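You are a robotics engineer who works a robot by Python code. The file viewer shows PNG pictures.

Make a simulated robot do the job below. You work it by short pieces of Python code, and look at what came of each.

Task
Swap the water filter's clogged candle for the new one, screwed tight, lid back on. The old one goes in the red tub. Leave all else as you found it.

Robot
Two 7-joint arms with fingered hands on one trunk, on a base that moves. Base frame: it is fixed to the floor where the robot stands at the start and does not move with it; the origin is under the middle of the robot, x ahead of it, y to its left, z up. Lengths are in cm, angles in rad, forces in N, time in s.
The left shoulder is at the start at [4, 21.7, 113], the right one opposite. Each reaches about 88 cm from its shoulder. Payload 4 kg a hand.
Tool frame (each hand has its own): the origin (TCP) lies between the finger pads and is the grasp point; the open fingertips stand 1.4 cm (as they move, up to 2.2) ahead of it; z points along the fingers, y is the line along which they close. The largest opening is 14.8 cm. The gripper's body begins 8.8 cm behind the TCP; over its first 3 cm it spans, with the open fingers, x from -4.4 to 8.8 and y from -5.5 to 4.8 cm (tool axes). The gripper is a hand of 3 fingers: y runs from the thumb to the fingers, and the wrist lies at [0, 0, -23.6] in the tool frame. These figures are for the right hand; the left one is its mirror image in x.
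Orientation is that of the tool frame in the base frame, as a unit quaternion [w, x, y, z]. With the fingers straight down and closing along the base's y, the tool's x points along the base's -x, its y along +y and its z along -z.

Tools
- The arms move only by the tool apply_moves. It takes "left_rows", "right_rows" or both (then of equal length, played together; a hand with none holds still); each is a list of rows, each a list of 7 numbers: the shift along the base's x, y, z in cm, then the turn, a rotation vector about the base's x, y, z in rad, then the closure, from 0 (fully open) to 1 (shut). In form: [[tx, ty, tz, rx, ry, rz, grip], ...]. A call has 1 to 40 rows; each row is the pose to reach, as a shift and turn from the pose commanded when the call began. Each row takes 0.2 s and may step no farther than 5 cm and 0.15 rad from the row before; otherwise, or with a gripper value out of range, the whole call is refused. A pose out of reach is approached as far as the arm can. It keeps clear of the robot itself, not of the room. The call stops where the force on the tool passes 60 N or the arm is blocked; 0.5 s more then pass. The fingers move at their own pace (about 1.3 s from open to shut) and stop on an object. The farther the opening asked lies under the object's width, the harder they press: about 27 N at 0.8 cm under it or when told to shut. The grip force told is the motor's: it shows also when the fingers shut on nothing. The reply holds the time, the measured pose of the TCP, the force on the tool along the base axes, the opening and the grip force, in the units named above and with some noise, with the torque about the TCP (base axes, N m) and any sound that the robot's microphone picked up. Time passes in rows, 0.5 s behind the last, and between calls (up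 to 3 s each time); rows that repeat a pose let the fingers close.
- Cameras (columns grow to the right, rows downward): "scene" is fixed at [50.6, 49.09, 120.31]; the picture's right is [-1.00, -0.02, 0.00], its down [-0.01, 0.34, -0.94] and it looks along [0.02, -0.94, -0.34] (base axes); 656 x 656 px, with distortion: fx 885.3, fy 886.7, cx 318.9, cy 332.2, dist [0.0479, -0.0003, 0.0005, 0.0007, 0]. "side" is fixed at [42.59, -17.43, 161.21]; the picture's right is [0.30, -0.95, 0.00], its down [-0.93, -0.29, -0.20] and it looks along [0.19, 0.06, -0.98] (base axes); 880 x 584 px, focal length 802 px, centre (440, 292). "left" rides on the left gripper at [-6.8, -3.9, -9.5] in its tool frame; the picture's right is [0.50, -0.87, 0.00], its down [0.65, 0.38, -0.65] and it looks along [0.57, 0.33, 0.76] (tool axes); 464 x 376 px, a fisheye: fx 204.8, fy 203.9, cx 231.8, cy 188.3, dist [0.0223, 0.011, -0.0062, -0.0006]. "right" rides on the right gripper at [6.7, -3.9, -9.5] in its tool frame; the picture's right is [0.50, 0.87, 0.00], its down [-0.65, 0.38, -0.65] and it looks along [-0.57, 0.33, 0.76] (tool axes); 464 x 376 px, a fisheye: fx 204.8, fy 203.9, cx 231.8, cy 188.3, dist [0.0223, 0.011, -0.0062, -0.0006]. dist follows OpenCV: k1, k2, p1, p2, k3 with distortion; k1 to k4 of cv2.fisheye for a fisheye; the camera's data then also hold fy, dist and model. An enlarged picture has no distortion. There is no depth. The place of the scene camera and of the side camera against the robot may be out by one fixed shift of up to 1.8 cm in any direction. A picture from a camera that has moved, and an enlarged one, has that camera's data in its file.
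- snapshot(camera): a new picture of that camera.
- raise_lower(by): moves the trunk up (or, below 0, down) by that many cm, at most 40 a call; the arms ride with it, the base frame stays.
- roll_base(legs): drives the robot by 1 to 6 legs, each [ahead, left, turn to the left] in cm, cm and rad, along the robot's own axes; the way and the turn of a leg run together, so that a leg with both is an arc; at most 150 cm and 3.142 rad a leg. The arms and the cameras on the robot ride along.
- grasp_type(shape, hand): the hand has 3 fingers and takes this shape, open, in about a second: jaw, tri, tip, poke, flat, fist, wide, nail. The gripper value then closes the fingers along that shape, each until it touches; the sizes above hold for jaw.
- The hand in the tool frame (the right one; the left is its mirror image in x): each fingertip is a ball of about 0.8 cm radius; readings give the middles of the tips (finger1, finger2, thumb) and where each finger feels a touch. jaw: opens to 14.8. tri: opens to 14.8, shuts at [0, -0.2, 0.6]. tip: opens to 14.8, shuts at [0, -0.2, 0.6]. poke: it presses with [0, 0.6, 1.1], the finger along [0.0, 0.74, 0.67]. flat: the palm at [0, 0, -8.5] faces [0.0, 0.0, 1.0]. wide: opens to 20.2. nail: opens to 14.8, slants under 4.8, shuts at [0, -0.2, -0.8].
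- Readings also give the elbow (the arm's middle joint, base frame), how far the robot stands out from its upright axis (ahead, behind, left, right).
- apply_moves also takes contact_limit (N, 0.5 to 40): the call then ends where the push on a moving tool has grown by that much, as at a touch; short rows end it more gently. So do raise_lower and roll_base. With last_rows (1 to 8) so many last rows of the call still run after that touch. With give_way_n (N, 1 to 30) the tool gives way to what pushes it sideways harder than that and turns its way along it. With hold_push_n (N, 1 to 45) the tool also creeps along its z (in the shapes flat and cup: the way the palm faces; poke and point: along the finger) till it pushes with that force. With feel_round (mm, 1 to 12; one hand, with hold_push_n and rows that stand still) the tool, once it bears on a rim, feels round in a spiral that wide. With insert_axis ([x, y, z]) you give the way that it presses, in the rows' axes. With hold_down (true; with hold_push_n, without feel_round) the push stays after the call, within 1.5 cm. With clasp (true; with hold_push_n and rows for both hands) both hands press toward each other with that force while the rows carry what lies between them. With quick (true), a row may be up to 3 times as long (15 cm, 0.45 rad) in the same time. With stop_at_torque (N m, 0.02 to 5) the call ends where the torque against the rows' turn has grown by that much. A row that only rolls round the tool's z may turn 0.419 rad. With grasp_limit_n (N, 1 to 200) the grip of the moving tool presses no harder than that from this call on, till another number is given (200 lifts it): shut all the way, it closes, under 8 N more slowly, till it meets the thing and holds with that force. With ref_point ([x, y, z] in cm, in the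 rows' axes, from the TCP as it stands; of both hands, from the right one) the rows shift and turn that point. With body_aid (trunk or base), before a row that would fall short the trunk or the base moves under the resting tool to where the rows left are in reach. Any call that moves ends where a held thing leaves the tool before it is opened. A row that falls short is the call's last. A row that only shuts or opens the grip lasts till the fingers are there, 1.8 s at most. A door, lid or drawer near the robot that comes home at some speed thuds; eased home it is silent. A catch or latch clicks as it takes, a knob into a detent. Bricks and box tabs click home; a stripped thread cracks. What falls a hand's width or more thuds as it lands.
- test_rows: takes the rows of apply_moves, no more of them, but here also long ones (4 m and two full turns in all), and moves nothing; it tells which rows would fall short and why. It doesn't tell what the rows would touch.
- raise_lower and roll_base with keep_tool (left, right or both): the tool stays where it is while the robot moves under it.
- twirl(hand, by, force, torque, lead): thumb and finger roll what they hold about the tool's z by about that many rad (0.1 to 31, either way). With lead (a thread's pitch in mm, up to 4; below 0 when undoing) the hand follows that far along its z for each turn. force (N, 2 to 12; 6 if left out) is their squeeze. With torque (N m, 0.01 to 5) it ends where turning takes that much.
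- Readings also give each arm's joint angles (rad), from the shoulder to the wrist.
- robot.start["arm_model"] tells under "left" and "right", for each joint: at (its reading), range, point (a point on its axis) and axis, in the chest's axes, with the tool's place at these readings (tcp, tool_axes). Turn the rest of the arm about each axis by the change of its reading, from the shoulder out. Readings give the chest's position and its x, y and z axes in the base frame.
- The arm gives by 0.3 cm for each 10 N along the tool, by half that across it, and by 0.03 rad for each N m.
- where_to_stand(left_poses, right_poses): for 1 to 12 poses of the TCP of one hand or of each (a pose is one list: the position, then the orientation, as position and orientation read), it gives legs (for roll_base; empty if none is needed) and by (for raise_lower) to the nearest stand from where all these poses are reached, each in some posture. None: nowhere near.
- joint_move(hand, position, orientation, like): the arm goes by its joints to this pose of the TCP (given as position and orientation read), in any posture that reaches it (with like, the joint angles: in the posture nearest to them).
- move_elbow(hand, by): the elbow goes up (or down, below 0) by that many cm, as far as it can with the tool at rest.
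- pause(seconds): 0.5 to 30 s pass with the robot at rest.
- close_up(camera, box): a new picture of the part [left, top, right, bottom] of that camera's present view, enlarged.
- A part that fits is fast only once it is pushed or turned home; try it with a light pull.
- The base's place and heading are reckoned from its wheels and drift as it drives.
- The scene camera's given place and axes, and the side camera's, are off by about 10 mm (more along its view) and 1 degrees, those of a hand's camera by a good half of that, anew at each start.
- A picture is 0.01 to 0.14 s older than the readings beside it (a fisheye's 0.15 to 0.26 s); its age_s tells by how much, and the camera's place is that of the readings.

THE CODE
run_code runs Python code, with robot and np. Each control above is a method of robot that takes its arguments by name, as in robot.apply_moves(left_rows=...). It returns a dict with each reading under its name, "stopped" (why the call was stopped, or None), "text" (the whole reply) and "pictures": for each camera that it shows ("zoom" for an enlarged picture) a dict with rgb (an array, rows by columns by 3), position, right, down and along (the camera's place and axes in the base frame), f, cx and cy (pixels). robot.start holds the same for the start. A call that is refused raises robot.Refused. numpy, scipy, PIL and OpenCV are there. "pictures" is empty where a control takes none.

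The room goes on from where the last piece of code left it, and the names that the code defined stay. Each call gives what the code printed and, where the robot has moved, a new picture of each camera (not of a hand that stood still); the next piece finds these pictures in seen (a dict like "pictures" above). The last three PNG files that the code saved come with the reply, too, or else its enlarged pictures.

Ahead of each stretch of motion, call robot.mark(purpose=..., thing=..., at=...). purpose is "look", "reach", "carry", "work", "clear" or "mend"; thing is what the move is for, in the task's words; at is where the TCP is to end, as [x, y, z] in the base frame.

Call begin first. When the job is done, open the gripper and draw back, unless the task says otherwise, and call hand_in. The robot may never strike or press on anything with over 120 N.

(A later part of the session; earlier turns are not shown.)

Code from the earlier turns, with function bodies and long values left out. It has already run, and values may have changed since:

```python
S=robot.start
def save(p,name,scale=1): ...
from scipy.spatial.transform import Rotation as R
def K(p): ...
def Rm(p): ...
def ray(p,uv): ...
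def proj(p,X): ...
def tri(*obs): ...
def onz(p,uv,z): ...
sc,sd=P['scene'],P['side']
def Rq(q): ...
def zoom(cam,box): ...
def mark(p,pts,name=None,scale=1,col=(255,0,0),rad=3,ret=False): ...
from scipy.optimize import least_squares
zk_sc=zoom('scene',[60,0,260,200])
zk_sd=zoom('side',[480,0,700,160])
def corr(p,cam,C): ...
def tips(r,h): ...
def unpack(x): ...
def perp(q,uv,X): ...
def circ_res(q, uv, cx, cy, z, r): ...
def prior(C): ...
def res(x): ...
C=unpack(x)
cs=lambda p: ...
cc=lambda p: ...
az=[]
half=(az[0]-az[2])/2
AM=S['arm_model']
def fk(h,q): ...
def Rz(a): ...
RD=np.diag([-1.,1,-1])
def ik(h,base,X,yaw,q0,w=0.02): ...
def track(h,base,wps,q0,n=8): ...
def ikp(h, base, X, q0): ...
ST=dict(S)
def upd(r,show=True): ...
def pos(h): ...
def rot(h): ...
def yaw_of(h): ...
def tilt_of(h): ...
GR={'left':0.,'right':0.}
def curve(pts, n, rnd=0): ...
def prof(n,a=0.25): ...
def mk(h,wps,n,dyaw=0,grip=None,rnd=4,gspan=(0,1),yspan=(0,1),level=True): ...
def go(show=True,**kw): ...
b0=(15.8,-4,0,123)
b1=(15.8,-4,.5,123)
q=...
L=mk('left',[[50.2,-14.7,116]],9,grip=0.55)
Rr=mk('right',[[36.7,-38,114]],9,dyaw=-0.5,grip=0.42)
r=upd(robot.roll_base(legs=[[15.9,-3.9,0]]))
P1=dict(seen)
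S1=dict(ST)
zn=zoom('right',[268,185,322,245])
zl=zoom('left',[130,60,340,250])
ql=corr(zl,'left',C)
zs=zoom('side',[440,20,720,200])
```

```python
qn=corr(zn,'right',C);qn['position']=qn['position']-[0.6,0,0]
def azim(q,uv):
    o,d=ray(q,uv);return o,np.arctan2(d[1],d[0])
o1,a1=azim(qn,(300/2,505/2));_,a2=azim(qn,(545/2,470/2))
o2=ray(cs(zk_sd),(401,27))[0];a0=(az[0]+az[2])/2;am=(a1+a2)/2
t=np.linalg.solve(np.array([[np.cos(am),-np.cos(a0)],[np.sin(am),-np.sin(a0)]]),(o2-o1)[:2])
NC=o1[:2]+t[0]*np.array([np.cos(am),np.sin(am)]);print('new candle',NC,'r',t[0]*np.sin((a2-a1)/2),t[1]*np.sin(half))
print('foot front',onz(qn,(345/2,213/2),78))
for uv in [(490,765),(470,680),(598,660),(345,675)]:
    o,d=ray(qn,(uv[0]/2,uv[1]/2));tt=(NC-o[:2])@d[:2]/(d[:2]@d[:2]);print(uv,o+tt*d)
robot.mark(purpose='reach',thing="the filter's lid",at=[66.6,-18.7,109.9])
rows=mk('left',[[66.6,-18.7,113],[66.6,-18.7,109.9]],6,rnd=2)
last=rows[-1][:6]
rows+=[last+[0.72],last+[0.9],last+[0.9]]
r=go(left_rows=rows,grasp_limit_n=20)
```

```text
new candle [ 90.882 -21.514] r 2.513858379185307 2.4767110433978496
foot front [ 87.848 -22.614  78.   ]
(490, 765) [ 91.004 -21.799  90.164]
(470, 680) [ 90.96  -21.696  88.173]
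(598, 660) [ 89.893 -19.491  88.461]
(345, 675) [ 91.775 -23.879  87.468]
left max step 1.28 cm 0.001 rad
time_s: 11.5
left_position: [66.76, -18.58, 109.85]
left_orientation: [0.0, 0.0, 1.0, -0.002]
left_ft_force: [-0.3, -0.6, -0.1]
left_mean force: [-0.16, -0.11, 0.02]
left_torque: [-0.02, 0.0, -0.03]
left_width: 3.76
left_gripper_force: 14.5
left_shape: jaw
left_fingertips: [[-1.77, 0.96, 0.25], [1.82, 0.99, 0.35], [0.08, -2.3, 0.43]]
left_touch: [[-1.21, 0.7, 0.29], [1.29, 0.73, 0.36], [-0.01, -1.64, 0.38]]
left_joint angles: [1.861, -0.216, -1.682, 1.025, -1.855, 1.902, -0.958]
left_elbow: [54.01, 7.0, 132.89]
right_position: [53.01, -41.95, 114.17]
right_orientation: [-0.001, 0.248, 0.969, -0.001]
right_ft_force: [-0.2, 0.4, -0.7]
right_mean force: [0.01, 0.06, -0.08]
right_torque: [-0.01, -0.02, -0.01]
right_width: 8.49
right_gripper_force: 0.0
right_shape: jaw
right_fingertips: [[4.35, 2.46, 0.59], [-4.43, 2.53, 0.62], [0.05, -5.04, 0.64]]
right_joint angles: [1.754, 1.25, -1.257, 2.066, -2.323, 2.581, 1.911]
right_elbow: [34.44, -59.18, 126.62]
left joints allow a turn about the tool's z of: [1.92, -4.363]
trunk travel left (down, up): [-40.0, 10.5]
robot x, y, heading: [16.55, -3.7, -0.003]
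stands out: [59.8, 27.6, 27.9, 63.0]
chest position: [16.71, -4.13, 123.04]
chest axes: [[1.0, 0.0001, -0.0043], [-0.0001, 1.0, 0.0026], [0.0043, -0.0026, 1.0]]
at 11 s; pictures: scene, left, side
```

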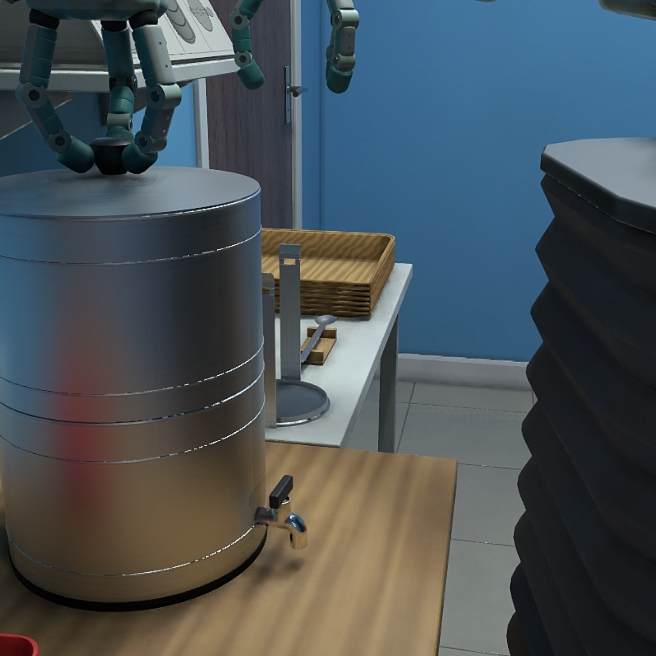

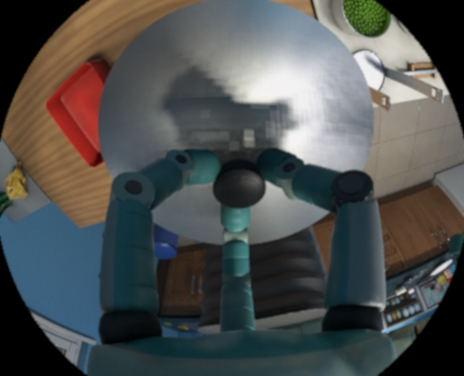

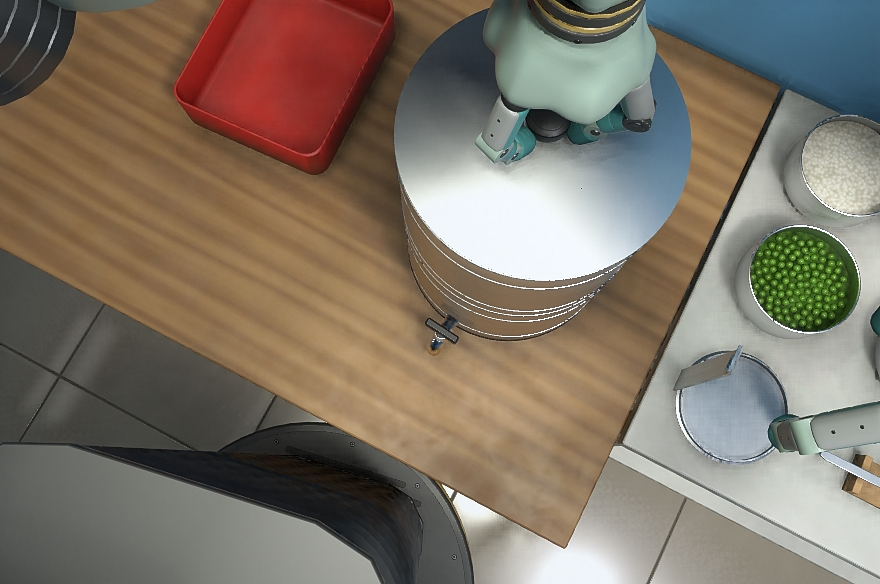

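```python
P2=dict(seen);S2=dict(ST)
ref_lid_side=zoom('side',[380,0,700,300]);ref_lid_scene=zoom('scene',[0,100,280,300]);ref_lid_left=zoom('left',[90,10,380,260])
robot.mark(purpose='carry',thing="the filter's lid",at=[56.5,11.3,114.5])
p=pos('left')
rows=mk('left',[p+[0,0,5],[56.5,11.3,114.8]],16,rnd=2.2)
print(np.round(rows,2)[:7])
r=go(left_rows=rows)
zi=zoom('side',[385,0,700,295]);save(zi,'z1.png',1.5)
```

```text
left max step 2.72 cm 0.000 rad
[[ 0.    0.    0.53  0.    0.    0.    0.9 ]
 [ 0.    0.    2.05  0.    0.    0.    0.9 ]
 [-0.12  0.36  4.24  0.    0.    0.    0.9 ]
 [-0.91  2.66  5.    0.    0.    0.    0.9 ]
 [-1.8   5.24  4.99  0.    0.    0.    0.9 ]
 [-2.68  7.82  4.99  0.    0.    0.    0.9 ]
 [-3.57 10.39  4.98  0.    0.    0.    0.9 ]]
time_s: 15.8
left_position: [56.45, 11.28, 114.98]
left_orientation: [0.003, 0.001, 1.0, 0.002]
left_ft_force: [0.2, 0.3, -2.7]
left_torque: [0.01, 0.03, 0.0]
left_width: 3.68
left_gripper_force: 20.5
left_shape: jaw
left_fingertips: [[-1.75, 0.84, 0.23], [1.73, 0.98, 0.26], [0.08, -2.3, 0.43]]
left_touch: [[-1.25, 0.79, 0.24], [1.35, 0.76, 0.28], [-0.07, -1.82, 0.39]]
left_joint angles: [2.026, 0.665, -1.616, 2.044, -1.806, 1.981, -0.843]
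left_elbow: [47.88, 38.02, 136.29]
right_position: [53.01, -41.92, 114.18]
right_orientation: [-0.001, 0.248, 0.969, -0.001]
right_ft_force: [0.5, 0.7, -0.5]
right_torque: [-0.04, 0.01, 0.03]
right_width: 8.49
right_gripper_force: 0.1
right_shape: jaw
right_fingertips: [[4.35, 2.46, 0.59], [-4.43, 2.53, 0.62], [0.05, -5.04, 0.64]]
right_joint angles: [1.759, 1.251, -1.26, 2.061, -2.325, 2.583, 1.902]
right_elbow: [34.0, -59.25, 126.52]
left joints allow a turn about the tool's z of: [2.094, -4.189]
trunk travel left (down, up): [-40.0, 10.5]
robot x, y, heading: [16.55, -3.7, -0.003]
stands out: [49.5, 27.6, 48.1, 62.8]
chest position: [16.92, -3.95, 122.84]
chest axes: [[1.0, 0.0001, -0.0039], [-0.0001, 1.0, 0.0008], [0.0039, -0.0008, 1.0]]
at 16 s; pictures: scene, left, side, z1.png
```

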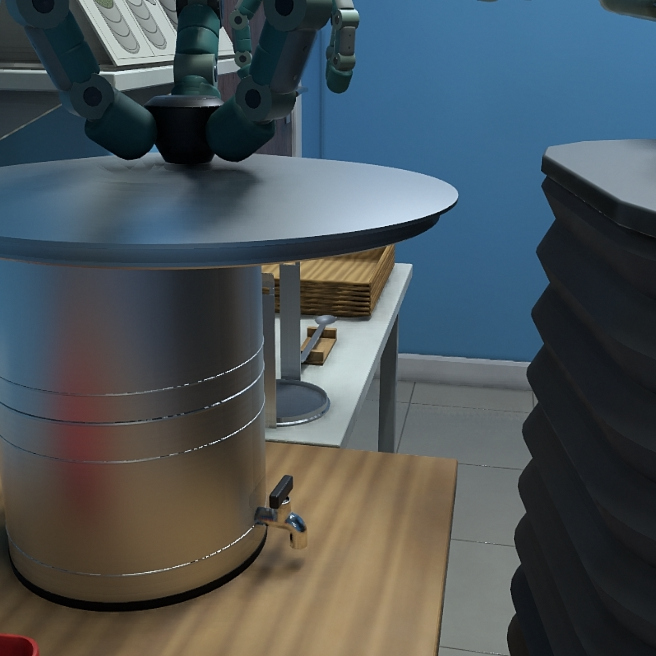

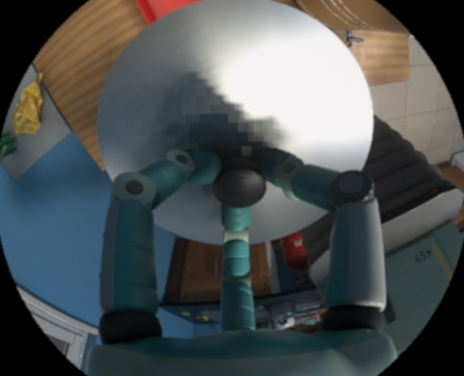

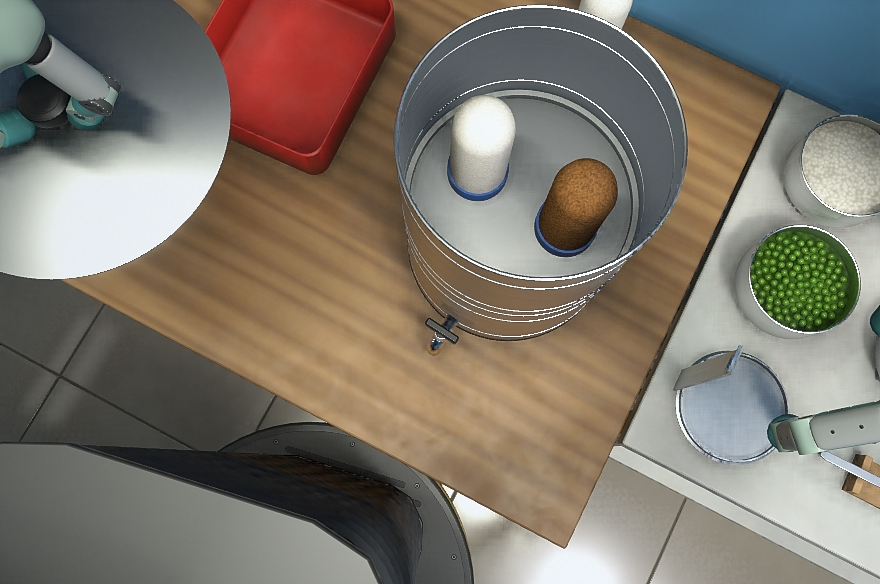

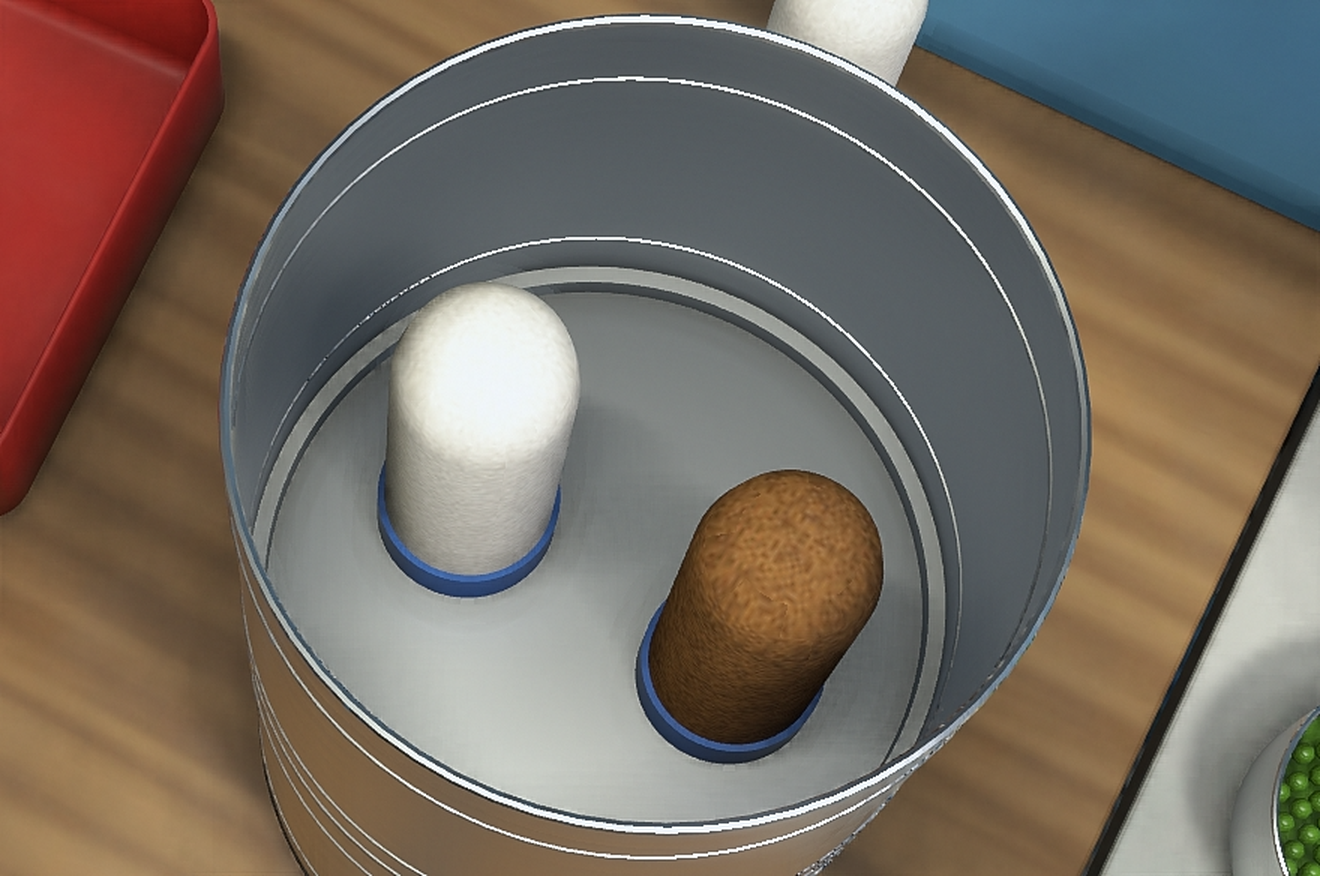

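```python
P3=dict(seen);S3=dict(ST)
zc1=zoom('side',[430,85,640,265]);save(zc1,'z1.png',1.5)
print({a:b for a,b in zc1.items() if a!='rgb'})
zh=zoom('scene',[0,0,300,180]);g=(255*(zh['rgb']/255.)**0.6).astype(np.uint8);save(g,'z2.png',1.6)
print({a:b for a,b in zh.items() if a!='rgb'})
zr=zoom('right',[40,90,420,340]);g=(255*(zr['rgb']/255.)**0.7).astype(np.uint8);save(g,'z3.png',2.2)
print({a:b for a,b in zr.items() if a!='rgb'})
```

```text
{'position': array([ 42.59, -17.43, 161.21]), 'right': array([ 0.299, -0.954,  0.   ]), 'down': array([-0.935, -0.293, -0.201]), 'along': array([ 0.192,  0.06 , -0.98 ]), 'f': 2602.9, 'cx': 131.8, 'cy': 671.6, 'age_s': 0.075}
{'position': array([ 50.6 ,  49.09, 120.31]), 'right': array([-1.   , -0.023,  0.   ]), 'down': array([-0.008,  0.337, -0.942]), 'along': array([ 0.022, -0.941, -0.337]), 'f': 1948.9, 'cx': 697.5, 'cy': 737.7, 'age_s': 0.1}
{'position': array([ 45.21, -42.01, 123.54]), 'right': array([-0.021,  1.   ,  0.   ]), 'down': array([0.758, 0.016, 0.652]), 'along': array([ 0.652,  0.014, -0.758]), 'f': 108.2, 'cx': 231.8, 'cy': 231.8, 'age_s': 0.258}
at 16 s; pictures: z1.png, z2.png, z3.png
```

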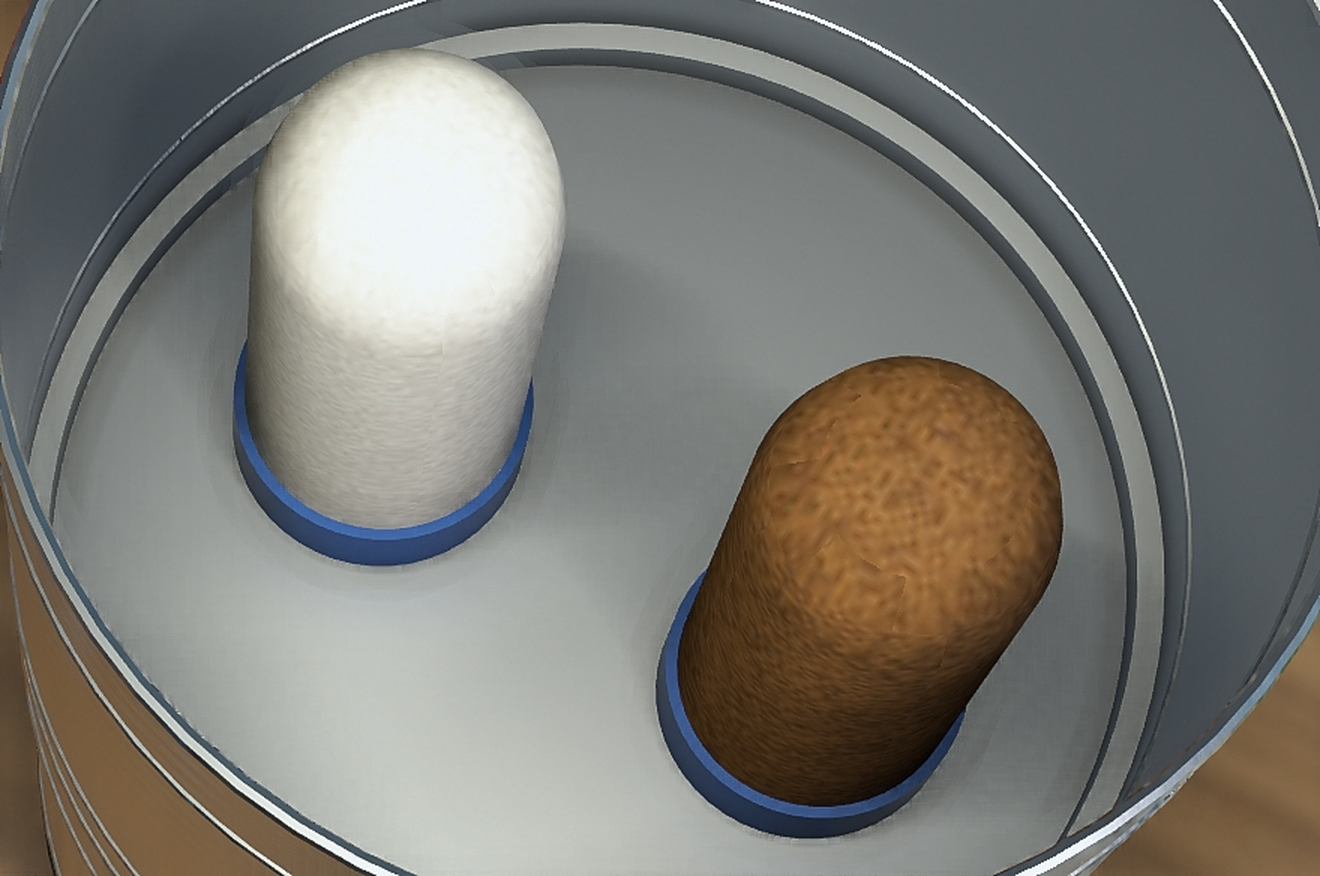

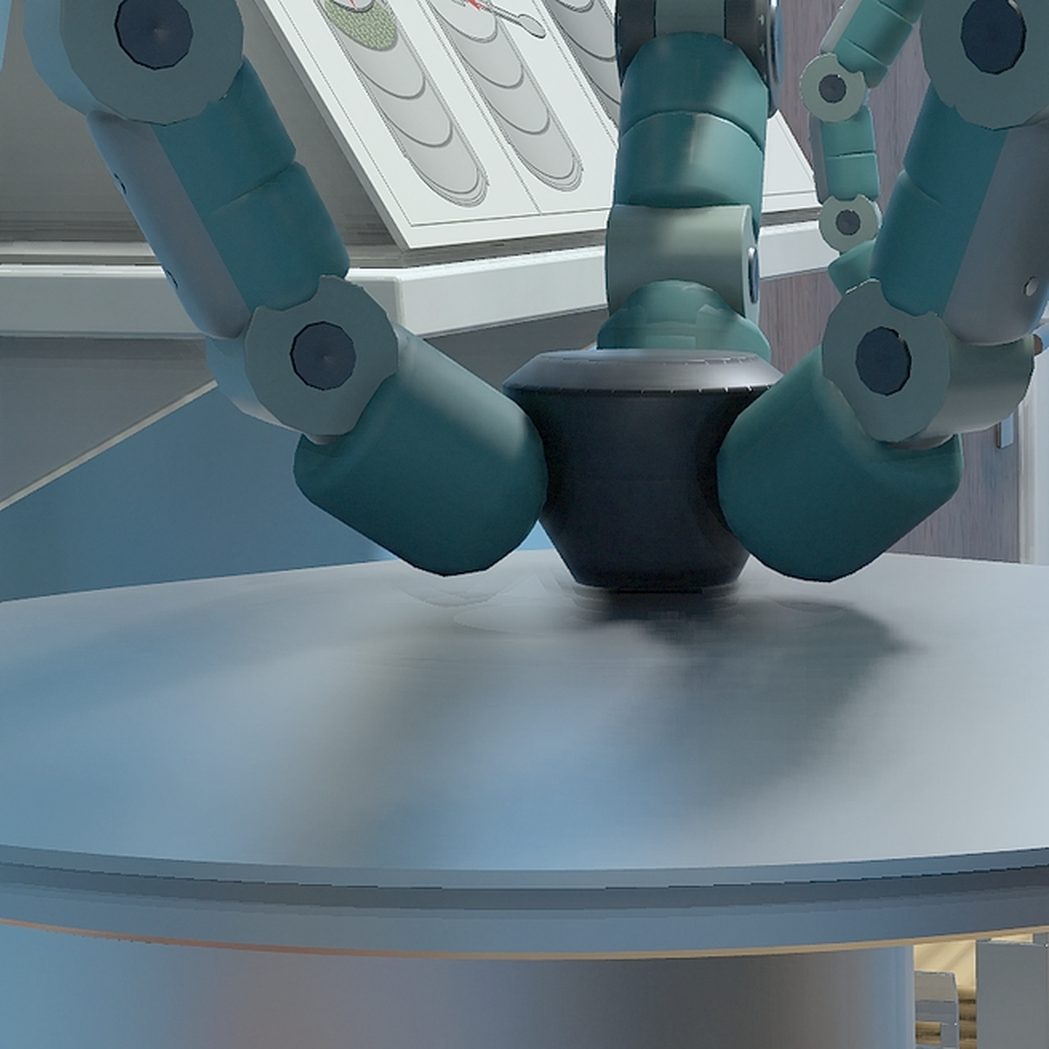

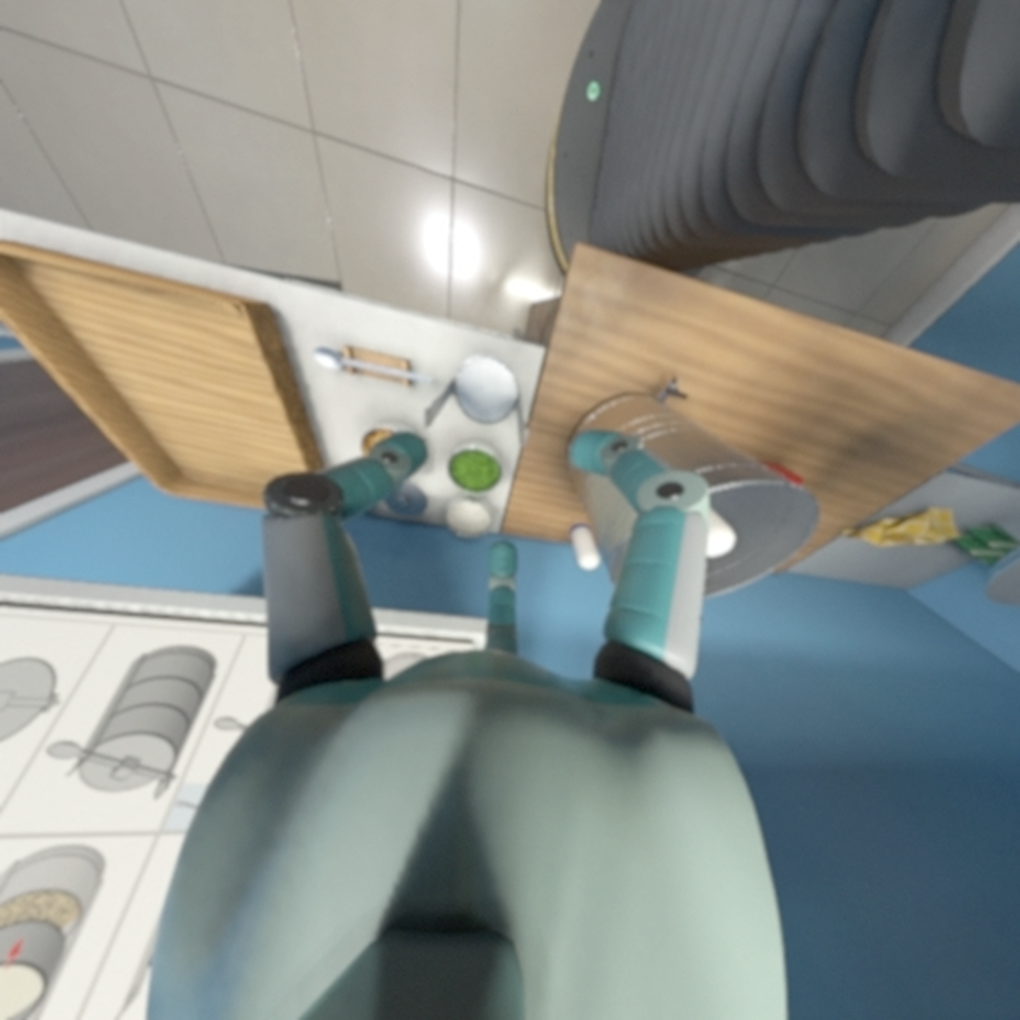

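```python
q1=cs(zc1);s=1.5;sc_=lambda L,s=1.5:[((u+.5)/s-.5,(v+.5)/s-.5) for u,v in L]
domeW=sc_([(262,165),(300,95),(350,60),(410,48),(470,62),(525,103),(558,165),(565,215)])
domeB=sc_([(770,428),(820,381),(870,359),(915,356),(975,374),(1030,425),(1056,475),(1063,520)])
sideW=sc_([(252,230),(247,350),(555,280),(534,370)]);sideB=sc_([(745,485),(710,565),(1030,615),(970,698)])
footW=sc_([(258,445),(300,500),(345,523),(390,528),(440,519),(490,485),(518,440)]);footB=sc_([(679,670),(695,733),(740,783),(780,801),(825,806),(880,794),(925,765)])
botW=sc_([(240,465),(280,525),(330,556),(385,565),(440,556),(490,520)]);botB=sc_([(660,720),(700,790),(750,825),(810,838),(870,826),(920,790)])
qi=cs(zi)
rimO=sc_([(220,400),(260,240),(350,125),(500,38),(650,14),(800,40),(950,130),(1050,265),(1092,430),(1075,560)])
rimC=sc_([(400,86),(500,43),(650,19),(800,46),(950,137),(1040,262),(400,753),(500,802),(650,830),(780,816),(900,763)])
def axd(q,uv,c):
    o,d=ray(q,uv);h=d[:2]/np.linalg.norm(d[:2]);v=np.array(c)-o[:2];return abs(h[0]*v[1]-h[1]*v[0])
def f(x):
    w,b=x[0:2],x[2:4];zd_,r,zf_,zb_,rb=x[4:9];cx,cy,rr=x[9:12]
    o=[]
    for c,dm,sd_,ft,bt in((w,domeW,sideW,footW,botW),(b,domeB,sideB,footB,botB)):
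        o+=[(np.linalg.norm(perp(q1,uv,np.r_[c,zd_]))-r)/.03 for uv in dm]
        o+=[(axd(q1,uv,c)-r)/.03 for uv in sd_]
        o+=[circ_res(q1,uv,c[0],c[1],zf_,r)/.04 for uv in ft]
        o+=[circ_res(q1,uv,c[0],c[1],zb_,rb)/.04 for uv in bt]
    o+=[circ_res(qi,uv,cx,cy,106.6,rr)/.05 for uv in rimC]
    o+=list(((w+b)/2-[cx,cy])/.03)
    return np.array(o)
s_=least_squares(f,[67,-14,65,-23,102,2.5,93.5,92.5,2.8,66,-18.7,10.3]);print(s_.x,s_.cost);xc=s_.x
print('offset',np.linalg.norm(xc[0:2]-xc[2:4])/2,'az',np.degrees(np.arctan2(*(xc[2:4]-xc[0:2])[::-1])))
print('rim outer',[np.round(np.hypot(*(onz(qi,uv,106.6)[:2]-xc[9:11])),2) for uv in rimO])
# finger joints from scene pictures: intersect with the finger's side plane
def hub(q,uv,st,h,azd,off,side,dx=0):
    p=np.array(st[h+'_position'])+[dx,0,0];Rt=Rq(st[h+'_orientation']).as_matrix()
    er=Rt@[np.cos(np.radians(azd)),np.sin(np.radians(azd)),0];ez=Rt[:,2];n=np.cross(ez,er)
    o,d=ray(q,uv)
    if n@d>0:n=-n
    t=((p+n*off-o)@n)/(d@n);X=o+t*d-p;return np.round([X@er,X@ez],2)
qh=cc(zh)
for nm,uv,a in (('knuckle',(155,30),150),('distal',(323,355),150),('knuckle',(994,35),30),('distal',(882,360),30)):
    print('held',nm,hub(qh,(uv[0]/1.6,uv[1]/1.6),S3,'left',a,1.0,0,-0.6))
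q0=cc(sc)
for nm,uv,a in (('knuckle',(189.5,288),150),('distal',(168.5,360),150),('knuckle',(438,287),30),('distal',(459.5,361),30)):
    print('open',nm,hub(q0,uv,S,'left',a,1.0,0))
for nm,uv,a in (('base',(240,186),150),('base',(390,186),30)): print(nm,hub(q0,uv,S,'left',a,0,0))
```

```text
[ 67.368 -14.335  64.658 -23.043 102.433   2.465  94.171  92.8     2.682
  66.015 -18.644  10.333] 19.277277211183563
offset 4.5599313335005265 az -107.28859412352129
rim outer [np.float64(10.35), np.float64(10.4), np.float64(10.39), np.float64(10.42), np.float64(10.47), np.float64(10.51), np.float64(10.49), np.float64(10.45), np.float64(10.52), np.float64(10.59)]
held knuckle [ 5.32 -3.72]
held distal [ 3.96 -0.74]
held knuckle [ 4.88 -3.74]
held distal [ 3.55 -0.73]
open knuckle [ 6.69 -4.64]
open distal [ 7.8  -1.58]
open knuckle [ 6.64 -4.73]
open distal [ 7.79 -1.6 ]
base [ 3.76 -8.58]
base [ 3.77 -8.6 ]
at 16 s; pictures: none, as the robot has not moved
```

```python
qs=cs(zs)
print('6.5 side: thumb knuckle',hub(qs,(978/1.3,282/1.3),S1,'left',-90,1.05,0,-0.6),'distal',hub(qs,(813/1.3,344/1.3),S1,'left',-90,0.85,0,-0.6))
print('6.5 side: f2 knuckle',hub(qs,(251/1.3,434/1.3),S1,'left',30,1.05,0,-0.6),'distal',hub(qs,(264/1.3,497/1.3),S1,'left',30,0.85,0,-0.6))
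print('8.5 scene: knuckle',hub(qh,(832/1.6,89/1.6),S3,'right',150,1.05,0,-0.6),'distal',hub(qh,(845/1.6,222/1.6),S3,'right',150,.85,0,-0.6))
qzr=corr(zr,'right',C)
print('8.5 right cam: f1 knuckle',hub(qzr,(669/2.2,490/2.2),S3,'right',30,1.05,0),'distal',hub(qzr,(619/2.2,446/2.2),S3,'right',30,.85,0),
      'thumb',hub(qzr,(303/2.2,494/2.2),S3,'right',-90,1.05,0),hub(qzr,(389/2.2,458/2.2),S3,'right',-90,.85,0))
qzl=corr(zl,'left',C)
print('6.5 left cam distal',hub(qzl,(142/2,472/2),S1,'left',150,.85,0),hub(qzl,(757/2,507/2),S1,'left',-90,.85,0))
# sizes from the scene zoom (depth of the near fingers)
dep=lambda q,X:(np.array(X)-q['position'])@q['along']
D=dep(qh,[56.45-.6+3.8,11.28+2.6,116]);k=D/(zh['f']*1.6);print('depth',D,'distal hub dia',165*k,'knuckle dia',205*k,'mid link',165*k,'tip',185*k)
z5=zoom('scene',[215,0,375,110]);g=(255*(z5['rgb']/255.)**0.6).astype(np.uint8);save(g,'z1.png',1.4)
# shelf corner and wall from the right camera
print('shelf',tri((cc(zk_sc),(180,246)),(dict(qzr,position=qzr['position']-[.6,0,0]),(500/2.2,640/2.2))))
z6=zoom('right',[215,195,320,240]);g=(255*(z6['rgb']/255.)**0.7).astype(np.uint8);save(g,'z2.png',2.2)
z7=zoom('side',[700,30,880,150]);g=(255*(z7['rgb']/255.)**0.7).astype(np.uint8);save(g,'z3.png',1.2)
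```

```text
6.5 side: thumb knuckle [ 6.21 -4.68] distal [ 4.75 -1.53]
6.5 side: f2 knuckle [ 6.23 -5.1 ] distal [ 5.4  -1.31]
8.5 scene: knuckle [ 6.63 -4.26] distal [ 6.4  -0.92]
8.5 right cam: f1 knuckle [ 6.26 -3.82] distal [ 5.97 -0.26] thumb [ 6.86 -4.37] [ 5.79 -1.07]
6.5 left cam distal [ 5.16 -0.77] [ 4.97 -1.49]
depth 30.884918776529 distal hub dia 1.6342589403404755 knuckle dia 2.0304429258775603 mid link 1.6342589403404755 tip 1.832350933109018
shelf (array([ 71.121, -42.397, 113.513]), [0.05, 0.05])
at 16 s; pictures: z1.png, z2.png, z3.png
```

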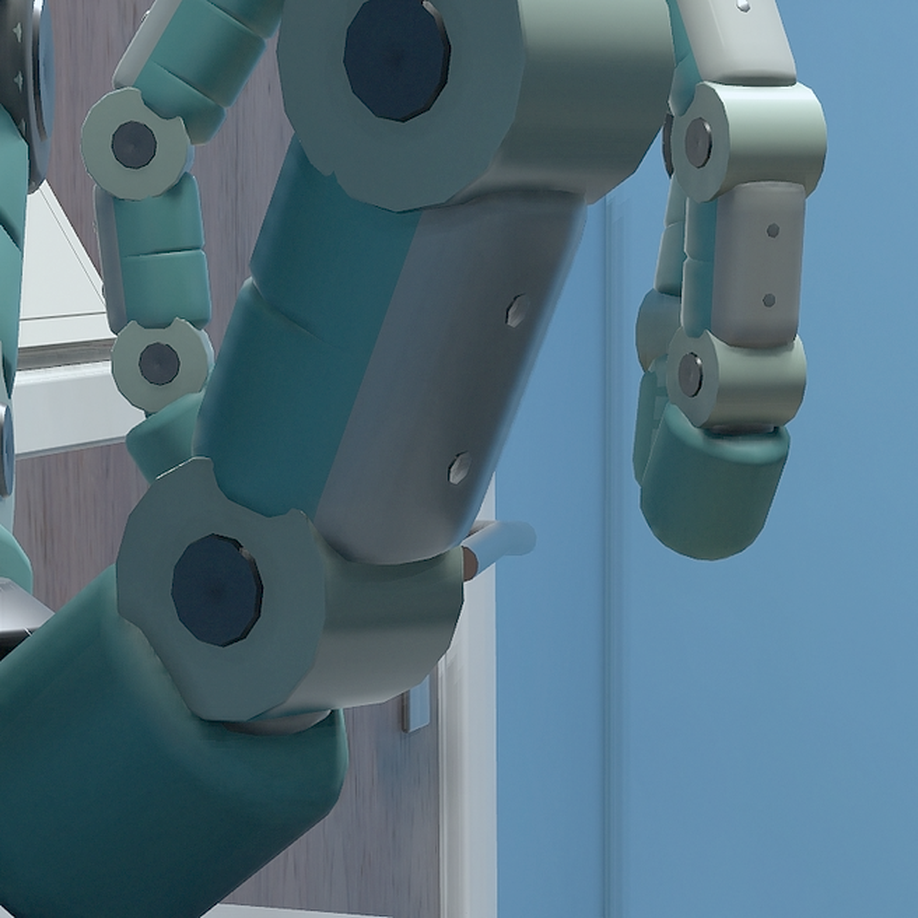

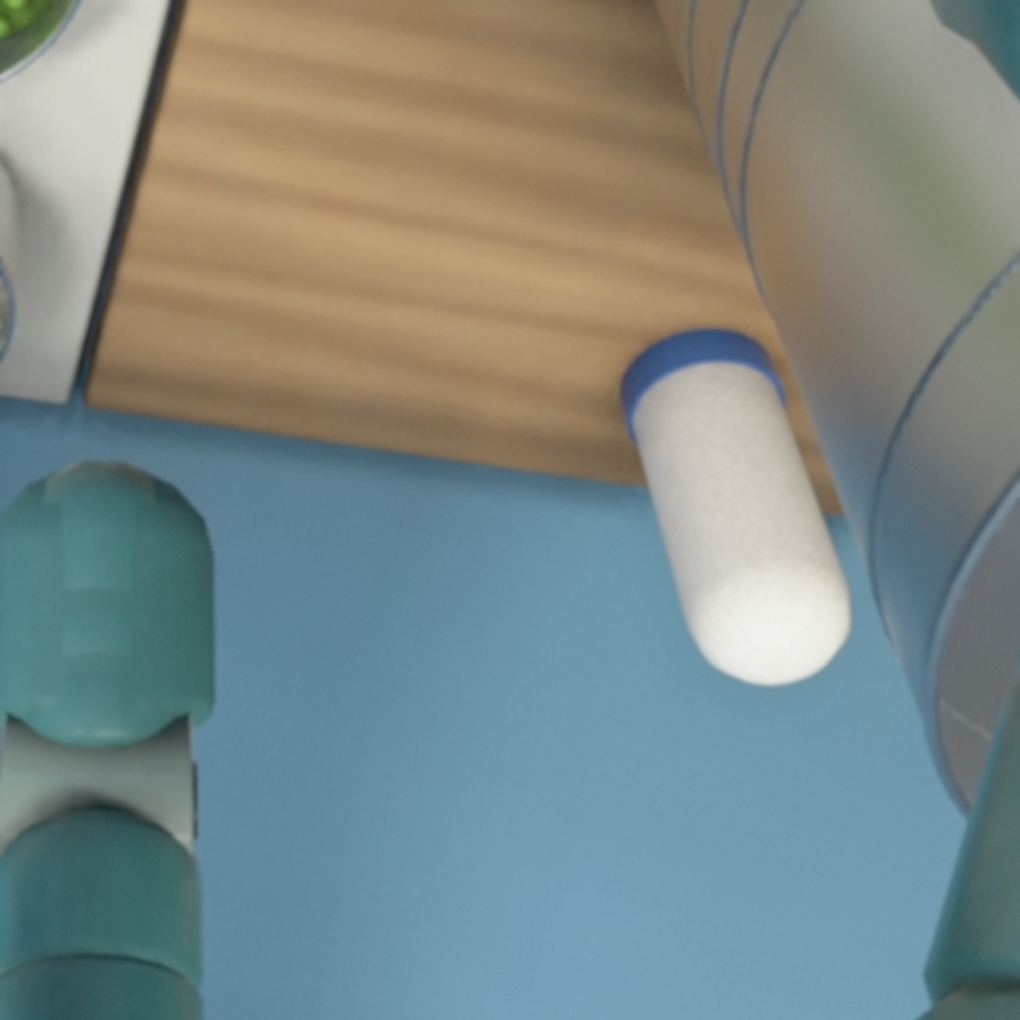

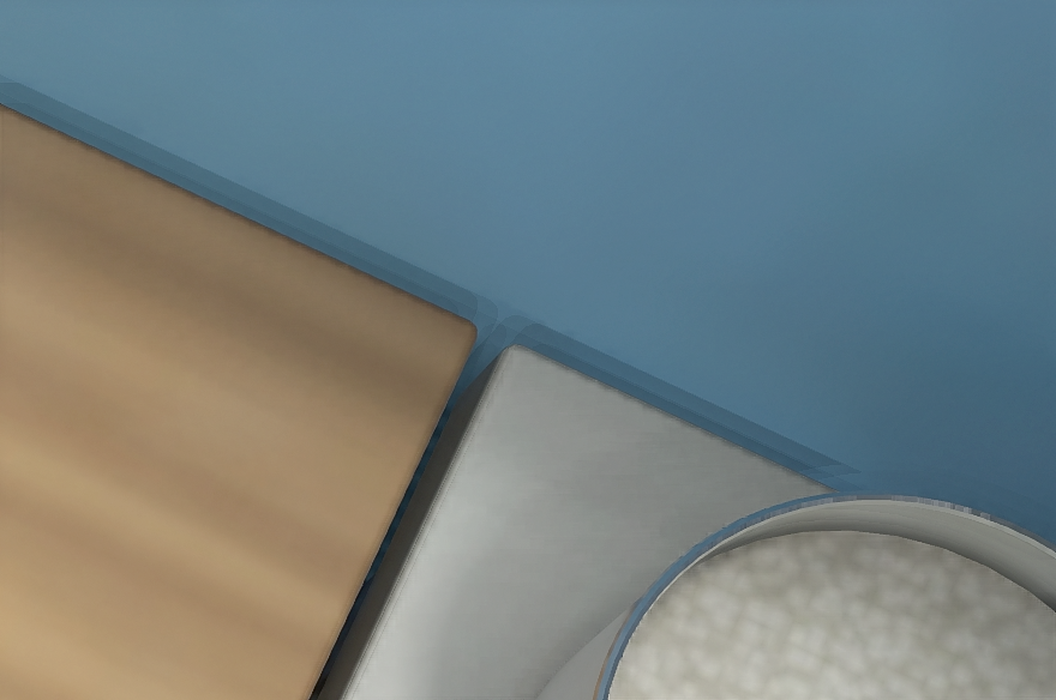

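```python
def finger(rt,zt=0.6,k=0.75):
    b=np.array([3.6,-8.6]);Ls=(5.05,3.3,2.05)
    def pts(v):
        a=[v[0],v[0]-v[1],v[0]-v[1]*(1+k)];o=[b]
        for l,t in zip(Ls,a): o.append(o[-1]+l*np.array([np.sin(t),np.cos(t)]))
        return np.array(o)
    s=least_squares(lambda v:pts(v)[-1]-[rt,zt],[.4,.6]);return pts(s.x)
for a in ((2.05,.28,.95),(4.05,.6,.75),(5.05,.6,.75),(3.05,.35,.95),(3.8,.6,.75)): print(a,finger(*a).tolist())
def hand_spheres(F):
    o=[]
    for i,azd in enumerate((150,30,-90)):
        er=np.array([np.cos(np.radians(azd)),np.sin(np.radians(azd)),0]);et=np.array([-er[1],er[0],0])
        P_=lambda v:er*v[0]+np.array([0,0,v[1]])
        for j,rad in ((0,.95),(1,.82),(2,.92)):
            for t in np.linspace(0,1,7): o.append(np.r_[P_(F[j]*(1-t)+F[j+1]*t),rad,i])
        for j,rad in ((1,1.02),(2,.82)):
            for w in (-.45,.45): o.append(np.r_[P_(F[j])+et*w,rad,i])
    return np.array(o)
FC=np.array([66.015,-18.644]);BC=xc[2:4].copy();WC=xc[0:2].copy();ZD=102.43;RIM=106.7;RIN=10.22
AOUT=np.arctan2(*(BC-FC)[::-1])
def pose(psi,beta,depth=0,delta=0,A=150,c=None,zd=ZD):
    # finger at tool azimuth A points to world azimuth psi; the hand leans away from it by beta
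    c=BC if c is None else c
    e=np.array([np.cos(psi),np.sin(psi),0]);v=RD@[np.cos(np.radians(A)),np.sin(np.radians(A)),0]
    M=R.from_rotvec(-beta*np.cross([0,0,1],e)).as_matrix()@Rz(psi-np.arctan2(v[1],v[0]))@RD
    G=np.r_[c,zd-depth]-delta*e
    return G-M@[0,0,.4],M
def clear(p,M,H,FC=FC,WC=WC):
    X=p+H[:,:3]@M.T;rr=np.linalg.norm(X[:,:2]-FC,axis=1)
    dw=np.where(X[:,2]<RIM,RIN-rr,np.hypot(RIN-rr,X[:,2]-RIM))-H[:,3]
    dc=np.hypot(np.linalg.norm(X[:,:2]-WC,axis=1),np.maximum(0,X[:,2]-ZD))-2.47-H[:,3]
    return [round(float(dw[H[:,4]==i].min()),2) for i in range(3)],round(float(dc.min()),2)
Hg=hand_spheres(finger(3.05,.35,.95));Ho=hand_spheres(finger(3.7,.6,.75))
for beta in (0,8,11,14,17,20):
  for depth in (0,0.5):
    out=[]
    for g in (0,20,40,45,50,55,60):
        p,M=pose(AOUT+np.radians(g),np.radians(beta),depth);w,c=clear(p,M,Hg);wo,co=clear(p,M,Ho)
        out.append('%d:%.1f/%.1f(%.1f/%.1f)'%(g,min(w),c,min(wo),co))
    print(beta,depth,' '.join(out))
```

```text
(2.05, 0.28, 0.95) [[3.6, -8.6], [5.100445515032259, -3.778053996940698], [3.833356914778592, -0.7310084641159582], [2.0500000000003133, 0.2799999999992029]]
(4.05, 0.6, 0.75) [[3.6, -8.6], [6.0408457863491645, -4.1790530598907285], [5.401252265803655, -0.9416281374444644], [4.049999999999999, 0.5999999999999992]]
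(5.05, 0.6, 0.75) [[3.6, -8.6], [6.417566411223319, -4.4090789176666485], [6.167611567131095, -1.1185588104624955], [5.050000000000076, 0.599999999999034]]
(3.05, 0.35, 0.95) [[3.6, -8.6], [5.663690069335676, -3.9909129648350836], [4.729136750271909, -0.8260101079014155], [3.0500000000000016, 0.34999999999999964]]
(3.8, 0.6, 0.75) [[3.6, -8.6], [5.9275174273945765, -4.118352688444289], [5.1971018651262195, -0.9002021160819269], [3.800000000307974, 0.599999996742002]]
0 0 0:-0.9/4.2(-1.0/4.3) 20:-0.9/2.7(-0.8/2.6) 40:-0.6/1.5(-0.7/1.2) 45:-0.5/1.4(-0.6/1.1) 50:-0.3/1.3(-0.5/0.9) 55:-0.1/1.2(-0.3/0.9) 60:0.1/1.2(-0.1/0.8)
0 0.5 0:-1.1/4.2(-1.3/4.2) 20:-1.0/2.6(-1.2/2.5) 40:-0.6/1.4(-0.8/1.1) 45:-0.5/1.3(-0.7/0.9) 50:-0.3/1.2(-0.5/0.8) 55:-0.1/1.1(-0.3/0.7) 60:0.1/1.1(-0.1/0.7)
8 0 0:-0.1/4.1(-0.3/4.1) 20:0.1/2.5(-0.1/2.3) 40:0.3/1.3(0.3/1.0) 45:0.4/1.2(0.4/0.8) 50:0.5/1.1(0.3/0.7) 55:0.3/1.0(0.1/0.7) 60:0.1/1.0(-0.1/0.7)
8 0.5 0:-0.3/4.0(-0.4/4.0) 20:-0.2/2.4(-0.3/2.3) 40:0.1/1.3(-0.0/0.9) 45:0.2/1.1(0.1/0.8) 50:0.3/1.0(0.2/0.7) 55:0.3/0.9(0.1/0.6) 60:0.1/0.9(-0.1/0.6)
11 0 0:0.2/4.0(-0.1/4.0) 20:0.3/2.4(0.1/2.3) 40:0.7/1.3(0.4/0.9) 45:0.8/1.1(0.6/0.8) 50:0.5/1.0(0.3/0.7) 55:0.3/1.0(0.1/0.6) 60:0.0/1.0(-0.2/0.6)
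11 0.5 0:0.1/4.0(-0.1/4.0) 20:0.1/2.3(0.1/2.2) 40:0.4/1.0(0.3/0.9) 45:0.5/0.9(0.4/0.7) 50:0.5/0.8(0.3/0.6) 55:0.3/0.8(0.1/0.5) 60:0.0/0.8(-0.2/0.5)
14 0 0:0.4/4.0(0.0/4.0) 20:0.5/2.3(0.2/2.2) 40:0.9/1.1(0.5/0.9) 45:0.8/1.0(0.6/0.7) 50:0.5/0.9(0.3/0.6) 55:0.3/0.9(0.1/0.6) 60:0.0/0.9(-0.2/0.6)
14 0.5 0:0.4/3.9(0.0/4.0) 20:0.5/2.0(0.2/2.0) 40:0.8/0.8(0.5/0.7) 45:0.8/0.7(0.6/0.6) 50:0.5/0.6(0.3/0.4) 55:0.3/0.7(0.1/0.4) 60:0.0/0.7(-0.2/0.4)
17 0 0:0.5/3.9(0.2/4.0) 20:0.7/2.0(0.3/2.0) 40:1.0/0.8(0.7/0.8) 45:0.8/0.8(0.6/0.7) 50:0.5/0.8(0.3/0.5) 55:0.2/0.7(0.0/0.5) 60:-0.0/0.8(-0.2/0.5)
17 0.5 0:0.5/3.7(0.2/3.8) 20:0.7/1.8(0.3/1.8) 40:1.0/0.5(0.7/0.4) 45:0.8/0.4(0.6/0.3) 50:0.5/0.4(0.3/0.3) 55:0.2/0.5(0.0/0.3) 60:-0.0/0.6(-0.2/0.3)
20 0 0:0.7/3.7(0.3/3.8) 20:0.8/1.8(0.5/1.8) 40:1.1/0.6(0.8/0.5) 45:0.8/0.5(0.6/0.4) 50:0.5/0.5(0.3/0.4) 55:0.2/0.6(0.0/0.3) 60:-0.0/0.7(-0.2/0.4)
20 0.5 0:0.7/3.5(0.3/3.6) 20:0.8/1.5(0.5/1.5) 40:1.1/0.2(0.8/0.1) 45:0.8/0.1(0.6/0.0) 50:0.5/0.2(0.3/0.1) 55:0.2/0.3(0.0/0.1) 60:-0.0/0.5(-0.2/0.2)
at 16 s; pictures: none, as the robot has not moved
```

```python
def ikM(h,base,X,M,q0,w=0.02):
    bx,by,th,cz=base;Rb=Rz(th);o=np.array([bx,by,cz])+Rb@[0.45,0,0]
    Xl=Rb.T@(np.array(X)-o);Rl=Rb.T@M
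    rg=np.array(AM[h]['range']);q0=np.clip(q0,rg[:,0]+.021,rg[:,1]-.021)
    def f(q):
        p,Rt,_=fk(h,q);return np.r_[p-Xl,20*R.from_matrix(Rt@Rl.T).as_rotvec(),w*(q-q0)]
    s=least_squares(f,q0,bounds=(rg[:,0]+.02,rg[:,1]-.02),max_nfev=50);pts=fk(h,s.x)[2]
    return s.x,np.linalg.norm(s.fun[:6]),o+Rb@pts[3]
def trackP(base,wps,q,A,n=6):
    prev=np.array(wps[0][1])
    for nm,wp in wps:
        wp=np.array(wp);worst=0
        for s in np.linspace(0,1,n+1)[1:]:
            v=prev*(1-s)+wp*s;p,M=pose(np.radians(v[3]),np.radians(v[4]),0,0,A,c=v[:2],zd=v[2]);q,e,el=ikM('right',base,p,M,q);worst=max(worst,e)
        print('%-8s'%nm,'err %.2f'%worst,np.round(q,2),'elbow',np.round(el,0));prev=wp
    return q
ao=np.degrees(AOUT);B=16
for th in (0.6,):
  for cz in (123,127):
    for A,off in ((-90,0),):
        print('theta',th,'A',A,cz)
        wps=[('start',[66.8,-14,114,-90+np.degrees(th-.5),0]),('above',[64.7,-23,110,ao-48,B]),('grip',[64.7,-23,102.2,ao-48,B]),('end',[64.7,-23,102.2,ao+48,B]),
             ('lift',[64.7,-23,118,ao+48,B]),('tub',[75,6,118,ao+48,B]),('tubdn',[75,6,90,ao+48,B]),('up',[80,2,98,-70,B]),('new',[91,-21.5,96,-70,B]),('newgrip',[91,-21.5,87.3,-70,B]),('newup',[88,-21.5,118,-70,B]),('over',[64.7,-23,118,ao+48,B]),('in',[64.7,-23,102.2,ao+48,B]),('cw',[64.7,-23,102.2,ao-48,B])]
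        trackP((15.95,-3.7,th,cz),wps,np.array(S3['right_joint angles']),A)
```

```text
theta 0.6 A -90 123
start    err 0.00 [ 1.74  1.24 -1.25  2.07 -2.31  2.57  1.92] elbow [ 62. -39. 127.]
above    err 0.00 [ 1.65  1.42 -1.32  2.   -2.48  2.84  2.72] elbow [ 58. -44. 125.]
grip     err 0.00 [ 1.07  1.43 -0.94  2.04 -2.33  2.48  2.98] elbow [ 58. -45. 121.]
end      err 0.00 [ 1.36  1.45 -1.26  2.4  -2.6   2.43  1.61] elbow [ 58. -45. 123.]
lift     err 0.00 [ 2.58  1.31 -2.05  2.22 -2.52  2.84  1.2 ] elbow [ 57. -44. 133.]
tub      err 0.00 [ 1.98  0.53 -1.71  1.37 -2.4   2.5   1.45] elbow [ 65. -15. 136.]
tubdn    err 0.00 [ 1.36  0.57 -1.56  1.49 -2.6   2.09  1.84] elbow [ 67. -16. 117.]
up       err 0.00 [ 1.53  0.65 -1.57  1.37 -2.54  2.21  1.75] elbow [ 68. -18. 122.]
new      err 0.00 [ 1.48  1.02 -1.57  1.14 -2.47  1.94  1.32] elbow [ 66. -31. 121.]
newgrip  err 0.00 [ 1.28  0.96 -1.51  1.04 -2.42  1.73  1.42] elbow [ 66. -30. 117.]
newup    err 0.00 [ 2.09  0.98 -1.87  1.15 -2.6   2.47  0.94] elbow [ 64. -32. 134.]
over     err 0.00 [ 2.58  1.31 -2.05  2.22 -2.52  2.84  1.2 ] elbow [ 57. -44. 133.]
in       err 0.00 [ 2.07  1.45 -2.03  2.4  -2.46  2.24  1.75] elbow [ 57. -45. 125.]
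cw       err 0.00 [ 1.07  1.43 -0.94  2.04 -2.33  2.48  2.98] elbow [ 58. -45. 121.]
theta 0.6 A -90 127
start    err 0.00 [ 1.6   1.27 -1.22  2.12 -2.28  2.42  2.03] elbow [ 62. -40. 129.]
above    err 0.00 [ 1.42  1.44 -1.2   2.03 -2.35  2.6   2.9 ] elbow [ 58. -44. 127.]
grip     err 0.00 [ 0.64  1.38 -0.58  2.04 -2.42  2.45  2.98] elbow [ 57. -45. 122.]
end      err 0.00 [ 0.96  1.44 -0.99  2.4  -2.66  2.33  1.68] elbow [ 57. -45. 124.]
lift     err 0.00 [ 2.26  1.38 -1.8   2.29 -2.61  2.84  1.24] elbow [ 58. -44. 133.]
tub      err 0.00 [ 1.84  0.56 -1.58  1.44 -2.57  2.57  1.45] elbow [ 67. -15. 136.]
tubdn    err 0.00 [ 1.21  0.55 -1.42  1.44 -2.76  2.12  1.77] elbow [ 66. -16. 116.]
up       err 0.00 [ 1.37  0.63 -1.42  1.35 -2.7   2.25  1.7 ] elbow [ 68. -18. 122.]
new      err 0.00 [ 1.29  0.99 -1.35  1.11 -2.59  1.94  1.3 ] elbow [ 66. -31. 122.]
newgrip  err 0.00 [ 1.11  0.91 -1.29  0.96 -2.55  1.72  1.38] elbow [ 65. -29. 117.]
newup    err 0.00 [ 1.91  1.03 -1.66  1.23 -2.73  2.5   0.96] elbow [ 65. -32. 134.]
over     err 0.00 [ 2.26  1.38 -1.8   2.29 -2.61  2.84  1.24] elbow [ 58. -44. 133.]
in       err 0.00 [ 1.75  1.46 -1.85  2.4  -2.52  2.14  1.83] elbow [ 58. -45. 128.]
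cw       err 0.00 [ 0.64  1.38 -0.58  2.04 -2.42  2.45  2.98] elbow [ 57. -45. 122.]
at 16 s; pictures: none, as the robot has not moved
```

```python
robot.mark(purpose='reach',thing='the clogged candle',at=[67.5,-14.5,114.2])
r=upd(robot.roll_base(legs=[[0,0,0.6]]))
```

```text
time_s: 17.7
left_position: [40.78, 31.39, 114.91]
left_orientation: [0.002, -0.296, 0.955, 0.002]
left_ft_force: [0.1, 0.7, -3.0]
left_torque: [0.0, 0.0, 0.01]
left_width: 3.68
left_gripper_force: 20.4
left_shape: jaw
left_fingertips: [[-1.75, 0.84, 0.23], [1.73, 0.98, 0.26], [0.08, -2.3, 0.43]]
left_touch: [[-1.23, 0.67, 0.3], [1.32, 0.65, 0.25], [-0.04, -1.75, 0.31]]
left_joint angles: [2.025, 0.665, -1.614, 2.044, -1.806, 1.981, -0.841]
left_elbow: [19.07, 48.17, 136.17]
right_position: [67.88, -14.44, 114.2]
right_orientation: [0.0, -0.048, 0.999, -0.001]
right_ft_force: [0.6, -0.4, -0.1]
right_torque: [-0.02, 0.01, -0.01]
right_width: 8.49
right_gripper_force: 0.1
right_shape: jaw
right_fingertips: [[4.35, 2.46, 0.59], [-4.43, 2.53, 0.62], [0.05, -5.04, 0.64]]
right_joint angles: [1.759, 1.251, -1.262, 2.061, -2.325, 2.585, 1.901]
right_elbow: [62.22, -39.31, 126.3]
trunk travel left (down, up): [-39.9, 10.7]
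robot x, y, heading: [16.3, -4.04, 0.604]
stands out: [49.5, 27.6, 48.2, 62.6]
chest position: [16.75, -3.67, 122.88]
chest axes: [[0.8248, 0.5654, -0.0041], [-0.5654, 0.8248, 0.0001], [0.0034, 0.0022, 1.0]]
at 18 s; pictures: scene, right, left, side
```

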